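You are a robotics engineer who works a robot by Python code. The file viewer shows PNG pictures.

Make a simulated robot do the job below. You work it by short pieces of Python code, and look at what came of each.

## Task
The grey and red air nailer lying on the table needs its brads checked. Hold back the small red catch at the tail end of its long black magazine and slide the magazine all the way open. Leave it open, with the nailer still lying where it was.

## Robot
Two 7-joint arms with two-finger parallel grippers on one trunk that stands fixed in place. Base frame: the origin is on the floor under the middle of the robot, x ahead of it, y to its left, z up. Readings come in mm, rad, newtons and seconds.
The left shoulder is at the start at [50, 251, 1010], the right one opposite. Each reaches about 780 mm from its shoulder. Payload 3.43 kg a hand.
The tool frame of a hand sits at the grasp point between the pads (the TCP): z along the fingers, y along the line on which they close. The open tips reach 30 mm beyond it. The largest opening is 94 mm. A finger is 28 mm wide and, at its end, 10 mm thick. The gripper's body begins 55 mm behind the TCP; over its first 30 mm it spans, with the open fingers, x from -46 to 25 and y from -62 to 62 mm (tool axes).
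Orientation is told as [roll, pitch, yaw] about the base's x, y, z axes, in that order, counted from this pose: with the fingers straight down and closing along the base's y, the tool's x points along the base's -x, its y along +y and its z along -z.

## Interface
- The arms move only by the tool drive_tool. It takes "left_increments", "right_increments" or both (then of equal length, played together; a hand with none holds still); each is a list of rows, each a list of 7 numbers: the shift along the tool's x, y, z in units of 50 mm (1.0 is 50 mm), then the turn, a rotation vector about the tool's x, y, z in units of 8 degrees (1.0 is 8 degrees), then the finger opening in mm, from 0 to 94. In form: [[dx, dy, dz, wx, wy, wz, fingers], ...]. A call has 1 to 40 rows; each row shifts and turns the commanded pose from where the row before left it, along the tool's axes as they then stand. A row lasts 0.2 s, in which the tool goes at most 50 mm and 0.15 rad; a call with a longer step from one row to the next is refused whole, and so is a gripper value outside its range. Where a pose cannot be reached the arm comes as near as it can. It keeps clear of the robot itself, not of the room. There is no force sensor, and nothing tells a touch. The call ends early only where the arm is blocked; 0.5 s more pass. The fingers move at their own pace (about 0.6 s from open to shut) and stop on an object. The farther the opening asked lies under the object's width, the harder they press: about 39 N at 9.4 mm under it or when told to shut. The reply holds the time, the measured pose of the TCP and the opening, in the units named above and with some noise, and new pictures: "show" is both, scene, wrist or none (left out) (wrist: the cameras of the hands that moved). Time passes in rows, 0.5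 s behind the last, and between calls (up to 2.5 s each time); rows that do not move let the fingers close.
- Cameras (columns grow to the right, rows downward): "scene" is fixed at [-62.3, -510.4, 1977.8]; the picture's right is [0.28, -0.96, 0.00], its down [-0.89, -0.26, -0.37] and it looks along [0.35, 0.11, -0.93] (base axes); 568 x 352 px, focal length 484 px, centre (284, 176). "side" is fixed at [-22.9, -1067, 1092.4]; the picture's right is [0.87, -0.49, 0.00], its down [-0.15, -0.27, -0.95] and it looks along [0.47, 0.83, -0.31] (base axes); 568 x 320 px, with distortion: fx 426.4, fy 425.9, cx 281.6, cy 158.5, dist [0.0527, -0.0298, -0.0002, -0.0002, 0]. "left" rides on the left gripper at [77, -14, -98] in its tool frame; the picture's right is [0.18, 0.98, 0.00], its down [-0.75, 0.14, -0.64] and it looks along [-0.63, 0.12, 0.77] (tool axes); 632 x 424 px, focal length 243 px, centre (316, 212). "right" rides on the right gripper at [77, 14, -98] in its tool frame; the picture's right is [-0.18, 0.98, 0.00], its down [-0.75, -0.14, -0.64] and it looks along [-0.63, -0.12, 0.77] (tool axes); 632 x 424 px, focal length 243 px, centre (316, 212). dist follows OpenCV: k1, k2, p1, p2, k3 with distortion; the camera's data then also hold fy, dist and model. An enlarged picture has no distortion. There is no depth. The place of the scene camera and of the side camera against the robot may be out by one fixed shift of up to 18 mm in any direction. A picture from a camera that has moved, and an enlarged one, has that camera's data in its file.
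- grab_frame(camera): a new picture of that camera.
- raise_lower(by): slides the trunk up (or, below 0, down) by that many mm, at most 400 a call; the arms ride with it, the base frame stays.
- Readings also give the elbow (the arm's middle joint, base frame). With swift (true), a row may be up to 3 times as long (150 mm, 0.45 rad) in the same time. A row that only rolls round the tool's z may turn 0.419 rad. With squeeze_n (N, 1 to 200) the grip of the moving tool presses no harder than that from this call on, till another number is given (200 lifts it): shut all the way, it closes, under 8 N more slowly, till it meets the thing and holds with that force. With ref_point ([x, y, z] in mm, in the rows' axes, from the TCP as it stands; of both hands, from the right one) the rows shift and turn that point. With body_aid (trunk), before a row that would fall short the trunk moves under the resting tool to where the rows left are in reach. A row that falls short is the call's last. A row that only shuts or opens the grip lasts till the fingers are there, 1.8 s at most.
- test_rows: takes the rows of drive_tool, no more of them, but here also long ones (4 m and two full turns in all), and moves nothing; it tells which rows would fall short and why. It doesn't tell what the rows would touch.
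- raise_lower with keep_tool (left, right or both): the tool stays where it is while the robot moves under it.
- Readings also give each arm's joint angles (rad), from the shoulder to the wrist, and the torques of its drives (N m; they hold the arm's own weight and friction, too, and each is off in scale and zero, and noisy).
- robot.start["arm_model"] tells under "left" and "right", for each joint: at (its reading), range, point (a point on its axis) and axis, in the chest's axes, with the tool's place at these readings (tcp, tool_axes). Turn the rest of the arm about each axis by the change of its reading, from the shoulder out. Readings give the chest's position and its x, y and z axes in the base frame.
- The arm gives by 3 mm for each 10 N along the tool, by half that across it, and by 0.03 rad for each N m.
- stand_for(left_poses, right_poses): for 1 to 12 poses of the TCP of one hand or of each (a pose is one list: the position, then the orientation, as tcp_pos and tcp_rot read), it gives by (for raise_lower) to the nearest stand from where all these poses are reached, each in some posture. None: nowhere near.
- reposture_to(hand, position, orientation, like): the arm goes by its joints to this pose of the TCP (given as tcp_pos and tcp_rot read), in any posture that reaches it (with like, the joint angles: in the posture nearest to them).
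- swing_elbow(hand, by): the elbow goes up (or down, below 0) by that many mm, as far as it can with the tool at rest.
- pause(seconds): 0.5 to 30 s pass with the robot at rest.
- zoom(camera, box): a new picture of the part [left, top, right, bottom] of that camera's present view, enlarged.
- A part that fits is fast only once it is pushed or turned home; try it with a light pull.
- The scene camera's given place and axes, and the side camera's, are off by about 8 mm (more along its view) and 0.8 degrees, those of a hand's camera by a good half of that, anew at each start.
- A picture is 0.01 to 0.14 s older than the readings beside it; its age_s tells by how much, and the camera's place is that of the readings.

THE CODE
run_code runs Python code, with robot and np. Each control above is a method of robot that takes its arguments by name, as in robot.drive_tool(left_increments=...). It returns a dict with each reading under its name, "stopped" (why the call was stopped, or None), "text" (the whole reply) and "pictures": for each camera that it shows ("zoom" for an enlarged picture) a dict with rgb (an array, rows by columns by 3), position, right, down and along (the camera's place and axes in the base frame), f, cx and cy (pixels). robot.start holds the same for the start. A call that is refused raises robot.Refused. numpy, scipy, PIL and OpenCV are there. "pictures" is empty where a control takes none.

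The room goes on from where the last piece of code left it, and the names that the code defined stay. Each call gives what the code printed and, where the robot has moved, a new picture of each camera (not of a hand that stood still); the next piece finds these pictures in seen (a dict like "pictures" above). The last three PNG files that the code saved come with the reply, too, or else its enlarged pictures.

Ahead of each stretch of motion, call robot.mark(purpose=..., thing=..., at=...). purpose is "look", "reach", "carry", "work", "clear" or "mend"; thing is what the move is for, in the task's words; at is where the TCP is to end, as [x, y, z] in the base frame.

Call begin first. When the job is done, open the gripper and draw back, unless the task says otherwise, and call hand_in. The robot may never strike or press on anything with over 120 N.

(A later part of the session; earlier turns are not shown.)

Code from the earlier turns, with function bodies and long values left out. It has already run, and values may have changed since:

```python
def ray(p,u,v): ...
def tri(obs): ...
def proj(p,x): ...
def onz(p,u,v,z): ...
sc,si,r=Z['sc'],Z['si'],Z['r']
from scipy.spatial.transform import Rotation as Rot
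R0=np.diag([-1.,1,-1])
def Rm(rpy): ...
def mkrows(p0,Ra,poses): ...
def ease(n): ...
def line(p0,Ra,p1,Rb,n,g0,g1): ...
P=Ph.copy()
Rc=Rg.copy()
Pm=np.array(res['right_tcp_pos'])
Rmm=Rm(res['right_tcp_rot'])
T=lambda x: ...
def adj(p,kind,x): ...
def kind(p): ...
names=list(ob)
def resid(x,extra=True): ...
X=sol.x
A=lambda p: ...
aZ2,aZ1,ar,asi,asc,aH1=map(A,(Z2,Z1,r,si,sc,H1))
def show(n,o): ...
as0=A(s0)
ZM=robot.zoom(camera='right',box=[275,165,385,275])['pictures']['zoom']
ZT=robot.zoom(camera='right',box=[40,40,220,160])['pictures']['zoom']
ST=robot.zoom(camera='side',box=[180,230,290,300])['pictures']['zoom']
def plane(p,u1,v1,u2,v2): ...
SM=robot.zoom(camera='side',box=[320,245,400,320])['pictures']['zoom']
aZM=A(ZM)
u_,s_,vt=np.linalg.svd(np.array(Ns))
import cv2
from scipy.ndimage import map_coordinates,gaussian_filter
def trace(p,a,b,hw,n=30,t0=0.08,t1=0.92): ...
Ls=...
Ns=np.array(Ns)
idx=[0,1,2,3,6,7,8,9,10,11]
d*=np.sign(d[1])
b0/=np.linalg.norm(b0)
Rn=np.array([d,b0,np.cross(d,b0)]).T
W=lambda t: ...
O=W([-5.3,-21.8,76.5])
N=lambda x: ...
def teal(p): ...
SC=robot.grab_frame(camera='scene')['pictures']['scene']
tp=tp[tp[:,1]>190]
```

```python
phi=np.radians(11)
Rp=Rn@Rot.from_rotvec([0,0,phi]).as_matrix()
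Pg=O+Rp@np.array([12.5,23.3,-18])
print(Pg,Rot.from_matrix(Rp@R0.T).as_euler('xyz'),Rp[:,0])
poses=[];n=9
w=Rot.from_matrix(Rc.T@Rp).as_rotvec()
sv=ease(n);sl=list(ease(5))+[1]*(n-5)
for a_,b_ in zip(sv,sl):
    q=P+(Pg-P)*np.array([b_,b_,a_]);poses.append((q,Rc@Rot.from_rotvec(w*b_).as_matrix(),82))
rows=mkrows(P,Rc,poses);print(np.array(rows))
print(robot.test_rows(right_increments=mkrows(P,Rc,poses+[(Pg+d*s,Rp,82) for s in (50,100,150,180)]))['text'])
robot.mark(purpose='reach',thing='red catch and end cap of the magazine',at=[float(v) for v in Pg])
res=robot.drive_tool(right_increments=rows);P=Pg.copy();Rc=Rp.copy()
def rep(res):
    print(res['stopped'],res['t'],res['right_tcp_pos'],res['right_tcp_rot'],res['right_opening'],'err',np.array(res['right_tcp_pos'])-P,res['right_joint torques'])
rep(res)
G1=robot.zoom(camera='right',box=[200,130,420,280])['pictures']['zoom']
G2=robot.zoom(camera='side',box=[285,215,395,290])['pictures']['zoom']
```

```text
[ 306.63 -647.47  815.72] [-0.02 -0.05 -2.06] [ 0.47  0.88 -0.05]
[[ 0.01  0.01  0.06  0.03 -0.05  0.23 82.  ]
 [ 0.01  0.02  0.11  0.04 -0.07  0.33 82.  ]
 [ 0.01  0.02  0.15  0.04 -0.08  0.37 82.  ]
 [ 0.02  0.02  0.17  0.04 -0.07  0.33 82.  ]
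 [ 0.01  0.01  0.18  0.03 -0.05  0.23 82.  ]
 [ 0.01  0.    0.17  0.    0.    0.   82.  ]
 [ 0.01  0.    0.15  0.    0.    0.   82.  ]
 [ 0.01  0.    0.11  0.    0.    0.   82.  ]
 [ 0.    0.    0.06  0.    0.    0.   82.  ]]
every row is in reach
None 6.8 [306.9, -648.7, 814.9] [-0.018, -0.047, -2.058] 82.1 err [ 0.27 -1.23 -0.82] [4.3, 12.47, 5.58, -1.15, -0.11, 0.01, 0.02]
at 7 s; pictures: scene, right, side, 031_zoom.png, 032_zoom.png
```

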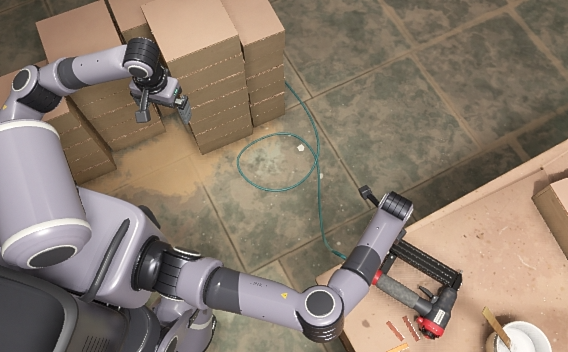

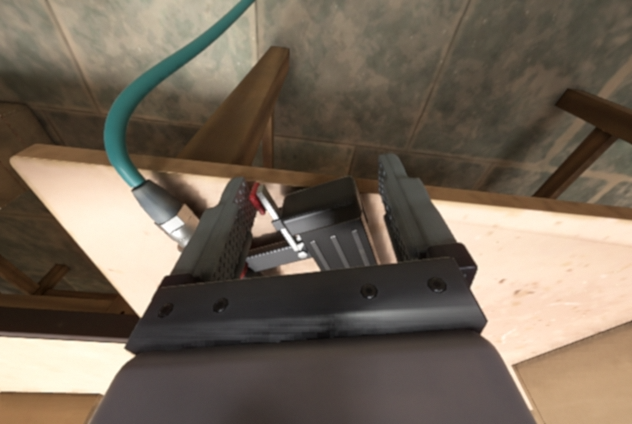

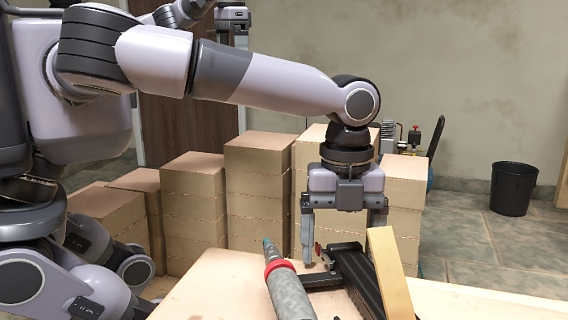

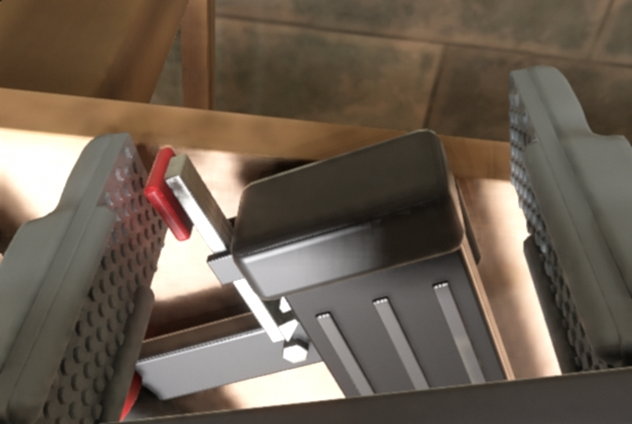

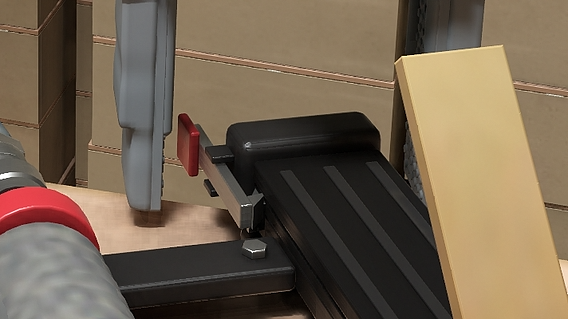

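```python
Pm2=np.array(res['right_tcp_pos']);Rm2=Rm(res['right_tcp_rot']);T2=lambda x:Rm2.T@(np.array(x)-Pm2)
for n,o in {'bolt':[(G1,294,351),(G2,254,245)],'rib1':[(G1,323,315),(G2,287,172)],'rib2':[(G1,380,299),(G2,330,167)],'rib3':[(G1,441,284),(G2,372,163)],'pad top tail':[(G1,151,189),(G2,182,115)],'pad top front':[(G1,184,238),(G2,193,131)]}.items():
    x,e=tri([(A(p),u,v) for p,u,v in o]);k=[i for i,m in enumerate(names) if m==n][0]
    print(n,T2(x),e,'earlier',T2(X[24+3*k:27+3*k]))
print(T2(W((-15.4,29.7,67.3))),T2(W((-2,29.6,67.3))))
ref2=robot.zoom(camera='scene',box=[395,255,485,345])['pictures']['zoom']
refS=robot.zoom(camera='side',box=[245,230,345,320])['pictures']['zoom']
```

```text
bolt [-53.96 -19.28  17.58] [0.8, 0.8] earlier [-53.63 -18.34  17.93]
rib1 [-30.14  -6.49   6.54] [0.9, 0.9] earlier [-28.67  -5.67   7.02]
rib2 [-27.23   7.21   6.43] [0.9, 0.9] earlier [-25.8    7.97   7.12]
rib3 [-24.85  20.91   6.35] [0.7, 0.7] earlier [-23.26  21.74   7.01]
pad top tail [ 10.78 -33.93   7.7 ] [0.6, 0.6] earlier [ 11.99 -33.23   9.47]
pad top front [ -2.18 -31.52   7.02] [0.3, 0.3] earlier [ -1.5  -30.96   7.82]
[-11.19  28.13   6.94] [ 1.88 25.24  6.37]
at 7 s; pictures: 034_zoom.png, 035_zoom.png
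```

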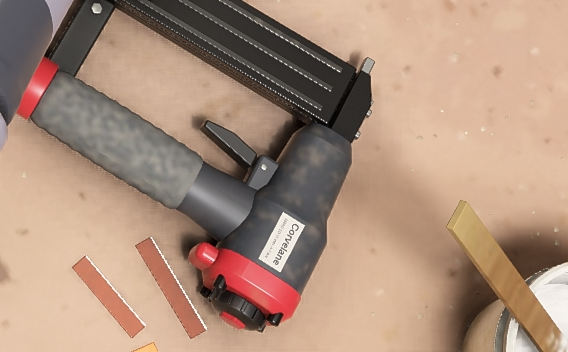

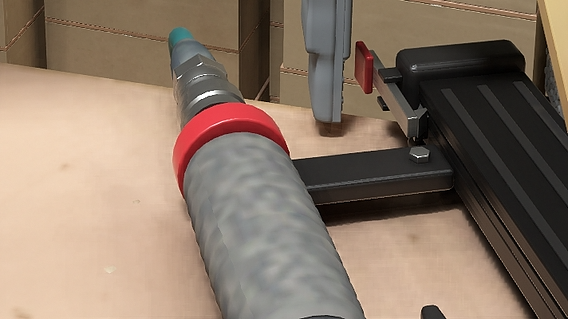

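```python
robot.mark(purpose='work',thing='hold back the red catch',at=[float(v) for v in P])
res=robot.drive_tool(right_increments=[[0,0,0,0,0,0,0]],squeeze_n=28)
rep(res)
G1=robot.zoom(camera='right',box=[230,160,390,280])['pictures']['zoom']
G2=robot.zoom(camera='side',box=[295,230,375,290])['pictures']['zoom']
def shift(ref,box,cam,roi):
    cur=robot.zoom(camera=cam,box=box)['pictures']['zoom']
    g0=cv2.cvtColor(ref['rgb'],cv2.COLOR_RGB2GRAY);g1=cv2.cvtColor(cur['rgb'],cv2.COLOR_RGB2GRAY)
    out=[]
    for (x0,y0,x1,y1) in roi:
        m=cv2.matchTemplate(g1,g0[y0:y1,x0:x1],cv2.TM_CCOEFF_NORMED);_,mx,_,loc=cv2.minMaxLoc(m)
        c=((x0+x1)/2,(y0+y1)/2)
        dd=onz(cur,c[0]+loc[0]-x0,c[1]+loc[1]-y0,810)-onz(ref,*c,810)
        out.append((dd[:2].round(1).tolist(),round(mx,2)))
    return out
chk=lambda:shift(ref2,[395,255,485,345],'scene',[(255,205,320,285),(335,50,390,150),(195,115,285,195)])
print(chk())
```

```text
None 9.8 [305.4, -648.9, 816.3] [-0.016, -0.047, -2.06] 56.3 err [-1.23 -1.43  0.58] [3.08, 12.26, 4.24, -1.7, -0.43, 0.68, -0.01]
[([0.2, -0.6], 0.97), ([0.0, 0.0], 0.99), ([0.0, 0.0], 0.98)]
at 10 s; pictures: scene, right, side, 037_zoom.png, 038_zoom.png, 039_zoom.png
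```

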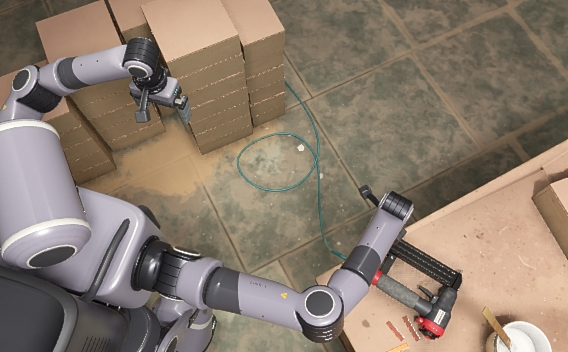

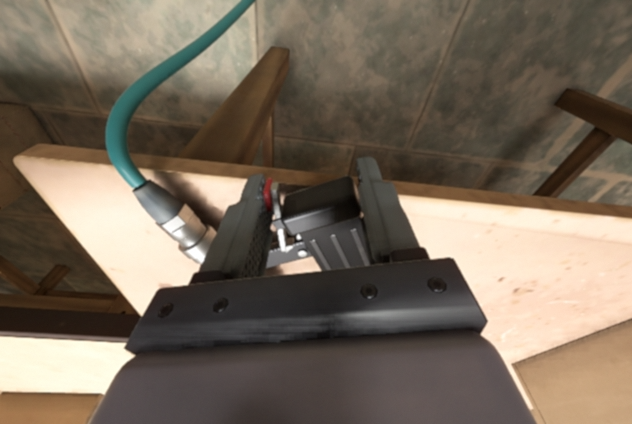

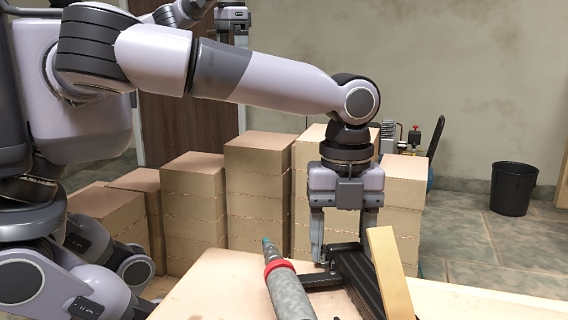

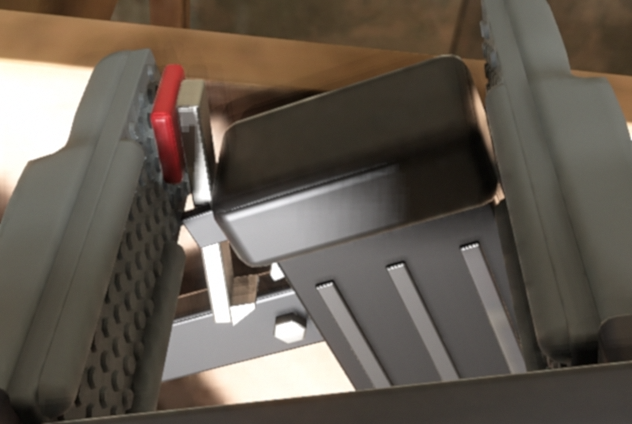

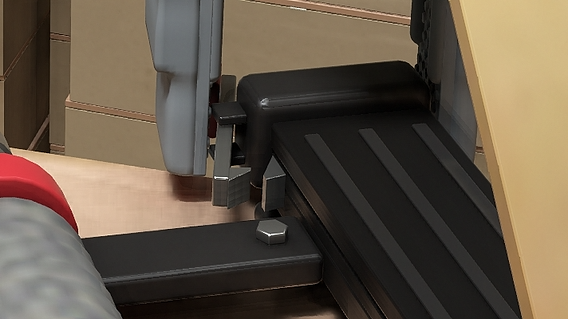

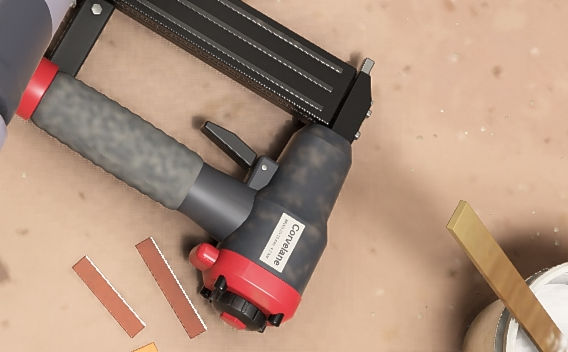

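```python
S=0
def pull(ds,n):
    global P,S,res
    Q=P+d*ds
    robot.mark(purpose='work',thing='slide the magazine open',at=[float(v) for v in Q])
    res=robot.drive_tool(right_increments=mkrows(P,Rc,line(P,Rc,Q,Rc,n,0,0)))
    P=Q;S+=ds;rep(res);print('S',S,chk())
pull(45,9)
G1=robot.zoom(camera='right',box=[220,150,420,290])['pictures']['zoom']
G2=robot.zoom(camera='side',box=[280,215,400,310])['pictures']['zoom']
```

```text
None 11.9 [319.0, -605.7, 815.6] [-0.012, -0.052, -2.059] 56.3 err [-0.79 -1.21  1.84] [3.76, 10.98, 4.44, -0.39, 0.46, 0.66, 0.03]
S 45 [([-0.6, -0.1], 0.98), ([0.0, 0.0], 0.96), ([-0.6, -0.1], 0.99)]
at 12 s; pictures: scene, right, side, 042_zoom.png, 043_zoom.png, 044_zoom.png
```

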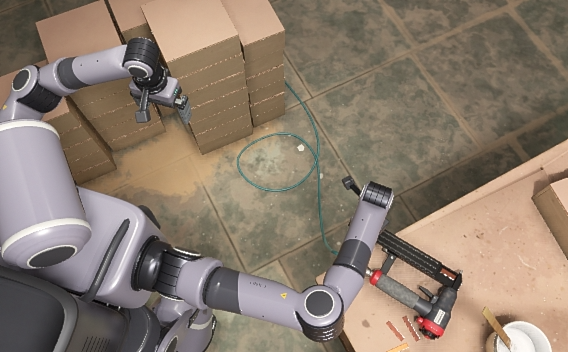

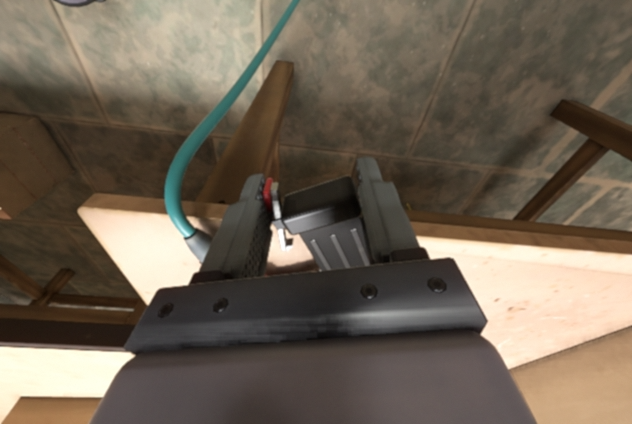

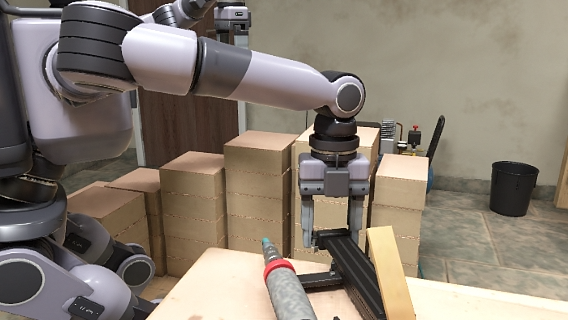

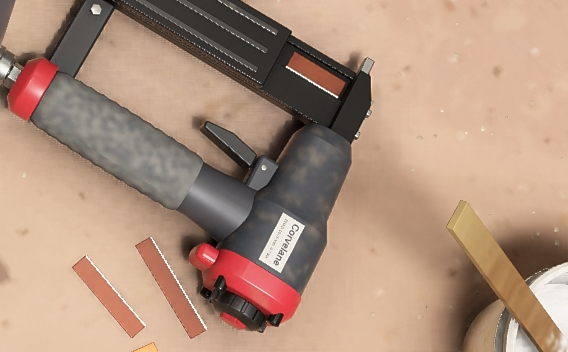

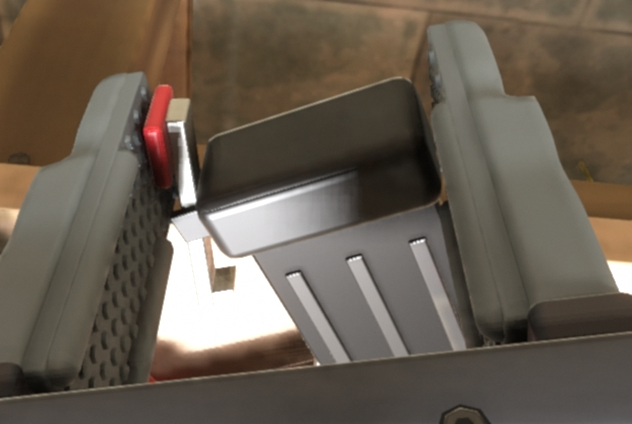

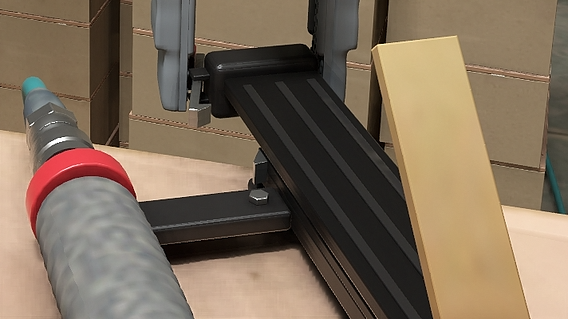

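```python
for n,o in {'rib1':[(G1,294,273),(G2,246,86)],'rib2':[(G1,354,257),(G2,272,82)],'rib3':[(G1,418,240),(G2,297,78)]}.items():
    x,e=tri([(A(p),u,v) for p,u,v in o]);k=names.index(n);print(n,x,e,x-X[24+3*k:27+3*k])
print(proj(A(G2),X[24:27]))
chkS=lambda:shift(refS,[245,230,345,320],'side',[(400,140,440,175),(170,60,260,150),(410,295,450,318)])
def shiftpx(ref,box,cam,roi):
    cur=robot.zoom(camera=cam,box=box)['pictures']['zoom']
    g0=cv2.cvtColor(ref['rgb'],cv2.COLOR_RGB2GRAY);g1=cv2.cvtColor(cur['rgb'],cv2.COLOR_RGB2GRAY);out=[]
    for (x0,y0,x1,y1) in roi:
        m=cv2.matchTemplate(g1,g0[y0:y1,x0:x1],cv2.TM_CCOEFF_NORMED);_,mx,_,loc=cv2.minMaxLoc(m);out.append((loc[0]-x0,loc[1]-y0,round(mx,2)))
    return out
chkS=lambda:shiftpx(refS,[245,230,345,320],'side',[(400,142,440,180),(170,60,260,150),(405,290,450,318)])
print(chkS(),refS['f'])
M1=robot.zoom(camera='scene',box=[375,222,475,302])['pictures']['zoom']
```

```text
rib1 [ 298.92 -629.59  807.66] [0.5, 0.5] [10.71 42.   -1.67]
rib2 [ 311.31 -632.73  807.64] [0.6, 0.6] [ 9.7  42.72 -1.21]
rib3 [ 323.85 -635.54  807.72] [2.0, 2.0] [ 8.9  44.11 -0.87]
[260.54 193.78]
[(-2, 0, 0.77), (-1, 0, 0.92), (-1, 1, 0.97)] 1525.8
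at 12 s; pictures: 046_zoom.png, 047_zoom.png
```

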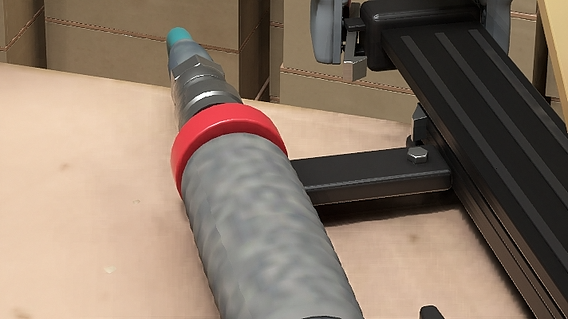

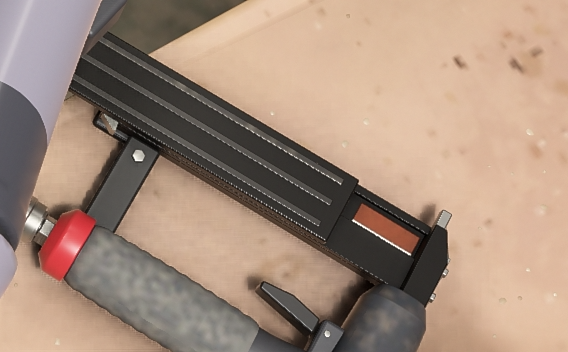

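```python
az=np.radians(16.8);sl_=np.radians(-1.3)
d=np.array([np.sin(az)*np.cos(sl_),np.cos(az)*np.cos(sl_),np.sin(sl_)])
def pull(ds,n,dz=0):
    global P,S,res
    Q=P+d*ds+np.array([0,0,dz])
    robot.mark(purpose='work',thing='slide the magazine open',at=[float(v) for v in Q])
    res=robot.drive_tool(right_increments=mkrows(P,Rc,line(P,Rc,Q,Rc,n,0,0)))
    P=Q;S+=ds;rep(res);c=chk();print('S',S,c);return c
c=pull(40,8,1.5)
print(chkS())
M1=robot.zoom(camera='scene',box=[365,215,475,302])['pictures']['zoom']
G2=robot.zoom(camera='side',box=[280,205,410,310])['pictures']['zoom']
```

```text
None 14.3 [329.7, -567.7, 814.7] [-0.019, -0.048, -2.055] 56.3 err [-1.65 -1.5   0.35] [5.61, 11.58, 6.8, -0.64, 0.07, -0.14, 0.13]
S 85 [([0.2, -0.6], 0.99), ([-0.2, 0.6], 0.96), ([-0.6, -0.1], 0.98)]
[(-2, 0, 0.74), (-3, -1, 0.91), (-1, 1, 0.99)]
at 14 s; pictures: scene, right, side, 050_zoom.png, 051_zoom.png, 052_zoom.png
```

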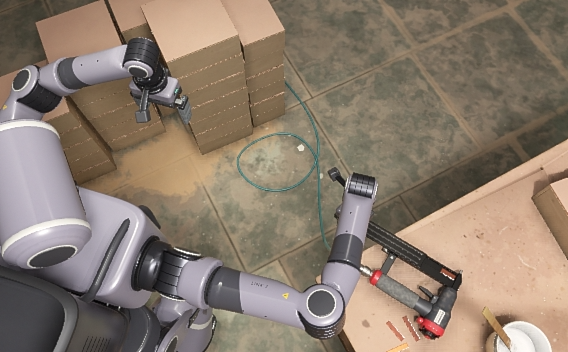

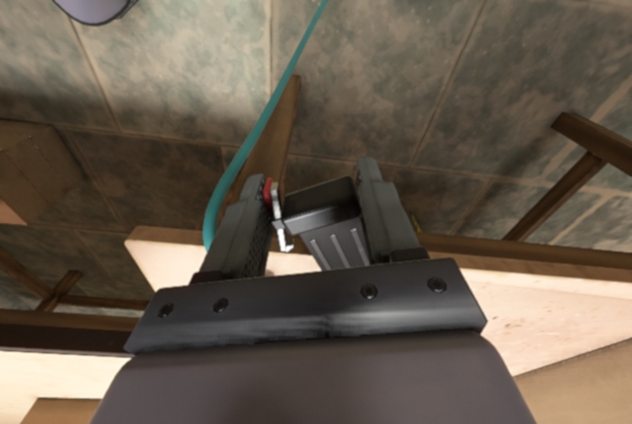

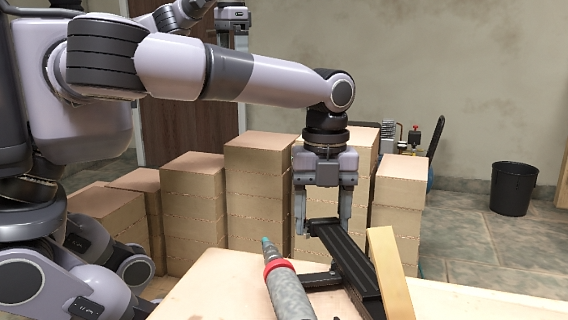

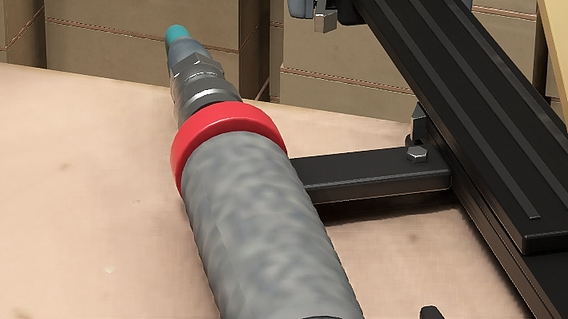

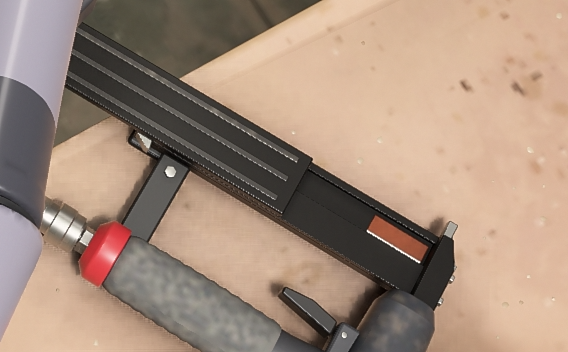

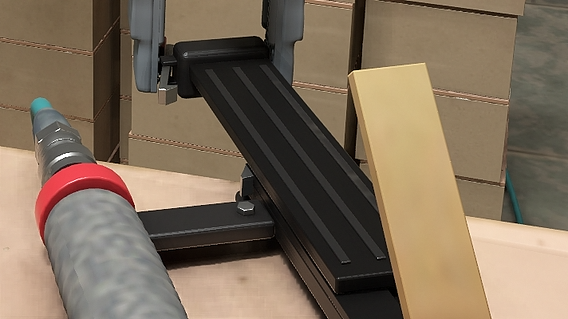

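```python
for i in range(6):
    c=pull(14,3)
    mv=np.median([np.array(v)@d[:2] for v,q in c]);print('body along',mv)
    if mv>1.2 or res['stopped'] or min(q for v,q in c)<0.7:break
print(chkS())
M1=robot.zoom(camera='scene',box=[355,205,475,302])['pictures']['zoom']
G2=robot.zoom(camera='side',box=[270,195,410,310])['pictures']['zoom']
```

```text
None 15.3 [334.9, -555.0, 813.6] [-0.023, -0.048, -2.059] 56.3 err [-0.5  -2.2  -0.43] [5.85, 11.37, 7.75, -0.42, -0.03, -0.11, 0.06]
S 99 [([0.2, -0.6], 0.99), ([0.0, 0.0], 0.95), ([0.0, 0.0], 0.99)]
body along 0.0
None 16.3 [338.2, -539.8, 813.4] [-0.023, -0.048, -2.055] 56.3 err [-1.24 -0.4  -0.32] [6.78, 11.51, 7.24, 0.03, 0.39, -0.46, 0.1]
S 113 [([0.0, 0.0], 0.96), ([-0.2, 0.6], 0.95), ([0.0, 0.0], 0.98)]
body along 0.0
None 17.4 [343.4, -526.4, 812.3] [-0.018, -0.05, -2.055] 56.3 err [-0.09 -0.39 -1.1 ] [6.13, 11.21, 6.78, 0.44, 0.59, -0.07, 0.17]
S 127 [([5.2, 12.9], 0.97), ([5.6, 13.2], 0.95), ([4.8, 13.1], 0.97)]
body along 13.924653044380037
[(-12, -21, 0.63), (-7, -21, 0.69), (-13, -30, 0.99)]
at 18 s; pictures: scene, right, side, 060_zoom.png, 061_zoom.png, 062_zoom.png
```

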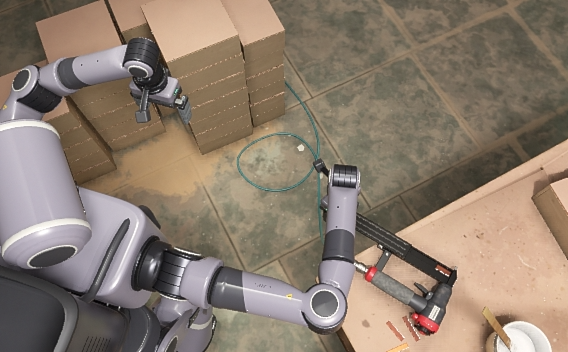

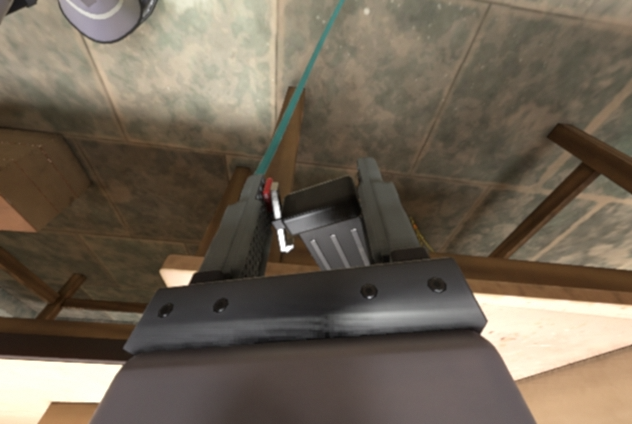

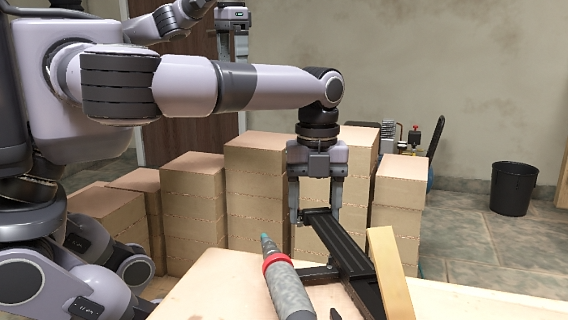

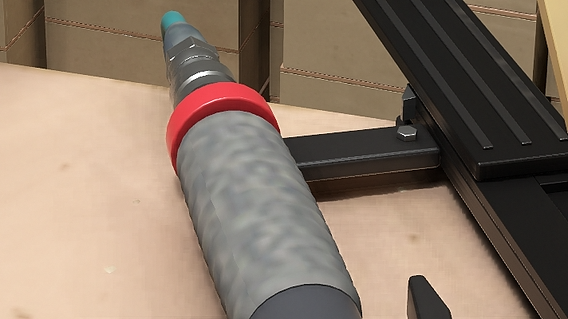

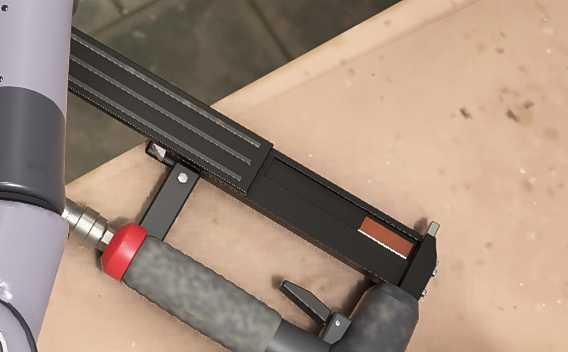

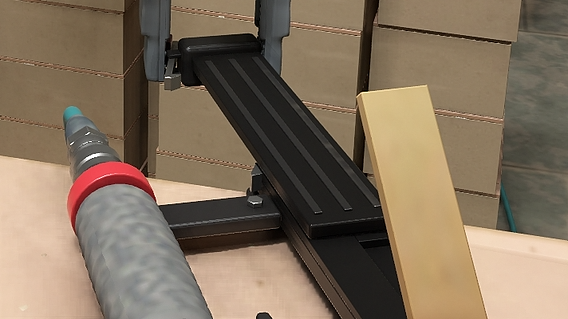

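```python
B=X[24:27];aS=A(refS)
for dz in(-1,0,1):print(dz,proj(aS,B+[5.2,12.9,dz])-proj(aS,B))
import glob,os
print(sorted(glob.glob('*_zoom.png'))[-14:])
K1=robot.zoom(camera='scene',box=[375,228,435,272])['pictures']['zoom']
K2=robot.zoom(camera='side',box=[315,245,395,320])['pictures']['zoom']
K3=robot.zoom(camera='scene',box=[405,245,465,295])['pictures']['zoom']
```

```text
-1 [ -9.51 -19.11]
0 [ -9.41 -21.54]
1 [ -9.31 -23.98]
[]
at 18 s; pictures: 064_zoom.png, 065_zoom.png, 066_zoom.png
```

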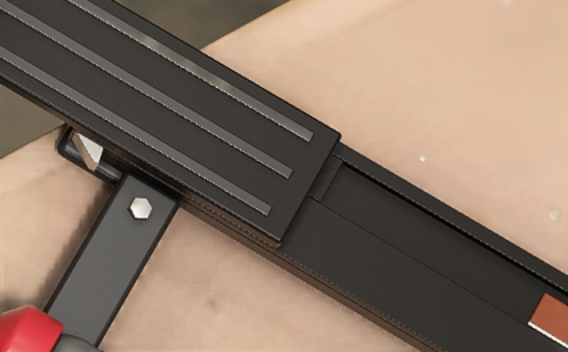

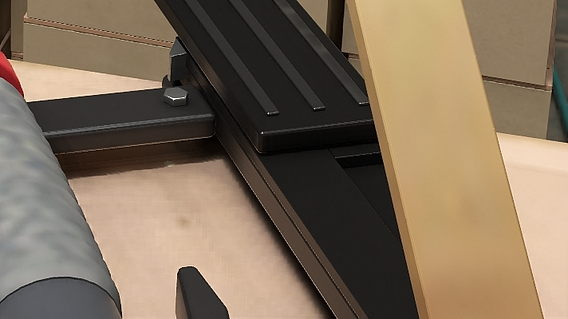

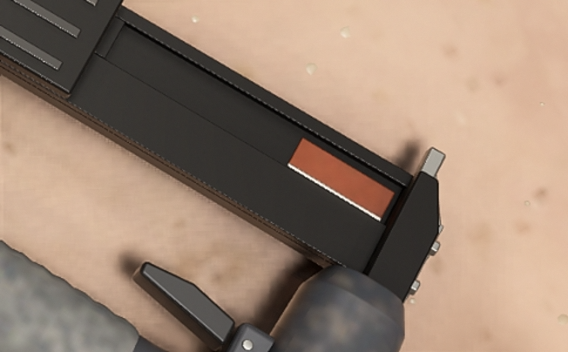

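```python
up=-Rc[:,2]
Q1=P+up*45;Q2=P+np.array([10,45,140.])
robot.mark(purpose='clear',thing='magazine of the air nailer',at=[float(v) for v in Q2])
poses=[(P,Rc,84)]
for s in ease(10):
    lat=max(0,(s-0.3)/0.7)**2
    poses.append((P+up*140*s*(1-lat)+(Q2-P)*s*lat,Rc,84))
res=robot.drive_tool(right_increments=mkrows(P,Rc,poses));P=poses[-1][0];rep(res)
print(chk())
K4=robot.zoom(camera='scene',box=[375,228,435,272])['pictures']['zoom']
def sh(a,b,roi):
    g0=cv2.cvtColor(a['rgb'],cv2.COLOR_RGB2GRAY);g1=cv2.cvtColor(b['rgb'],cv2.COLOR_RGB2GRAY);x0,y0,x1,y1=roi
    _,mx,_,loc=cv2.minMaxLoc(cv2.matchTemplate(g1,g0[y0:y1,x0:x1],cv2.TM_CCOEFF_NORMED));return loc[0]-x0,loc[1]-y0,round(mx,2)
print('cover',sh(K1,K4,(240,110,325,225)),'bolt',sh(K1,K4,(120,190,165,230)),'mm/px',1220/K4['f'])
K5=robot.zoom(camera='scene',box=[320,195,490,350])['pictures']['zoom']
K6=robot.zoom(camera='side',box=[240,170,440,320])['pictures']['zoom']
```

```text
None 21.0 [354.5, -481.4, 955.8] [-0.015, -0.048, -2.063] 83.3 err [ 1.01 -0.39  2.4 ] [5.32, -2.73, 5.24, -0.15, -0.18, 0.16, -0.04]
[([5.6, 13.6], 0.99), ([5.2, 14.4], 0.96), ([5.2, 13.8], 0.98)]
cover (-1, -1, 0.97) bolt (-2, -2, 0.99) mm/px 0.31537586599110745
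at 21 s; pictures: scene, right, side, 069_zoom.png, 070_zoom.png, 071_zoom.png
```

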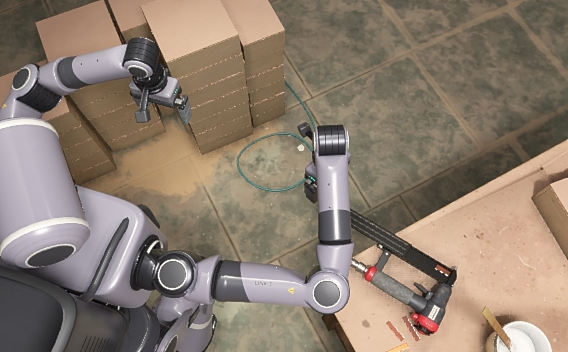

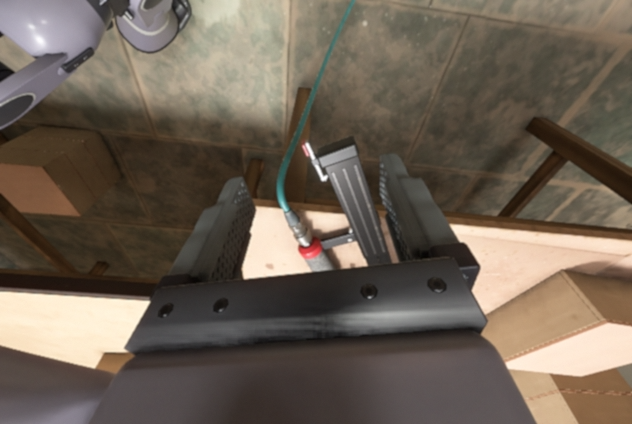

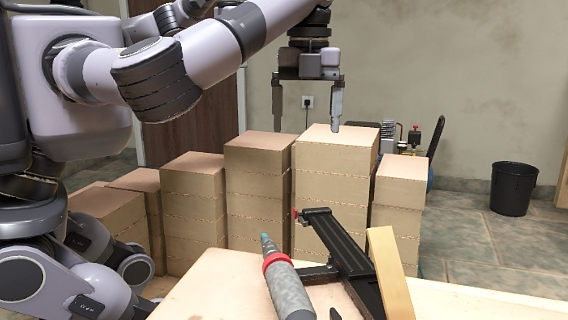

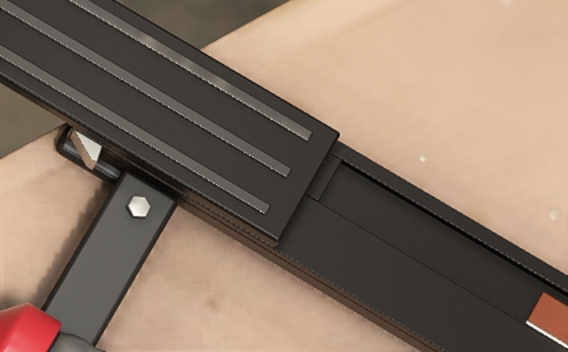

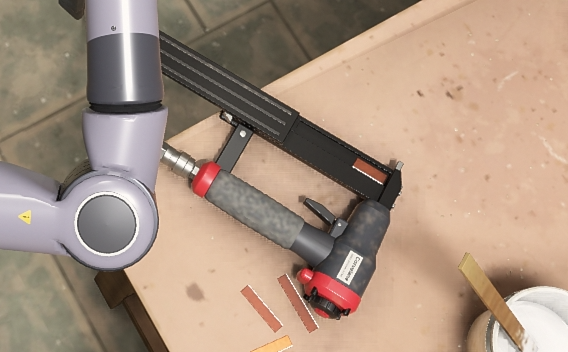

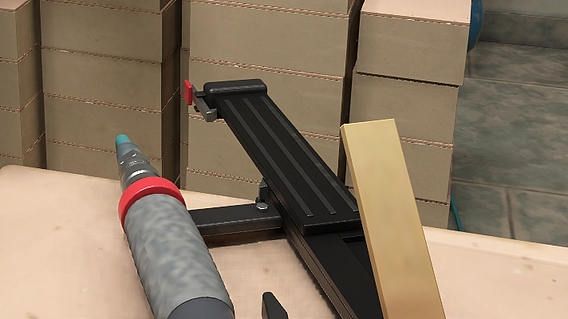

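```python
print(shift(ref2,[395,255,485,345],'scene',[(65,250,150,340),(130,232,180,300),(440,195,520,290)]))
```

```text
[([0.0, 0.0], 0.99), ([0.0, 0.0], 0.8), ([0.0, 0.0], 1.0)]
at 21 s; pictures: 073_zoom.png
```

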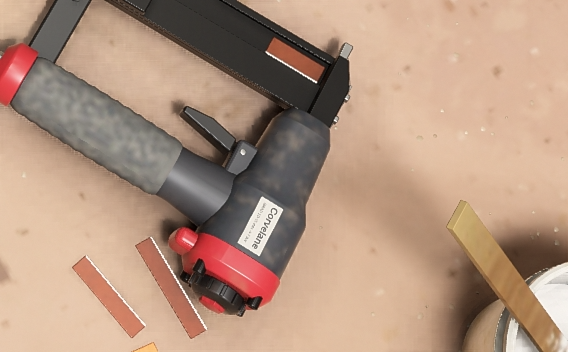

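Request:
hand_in()

```text
Handed in.
```

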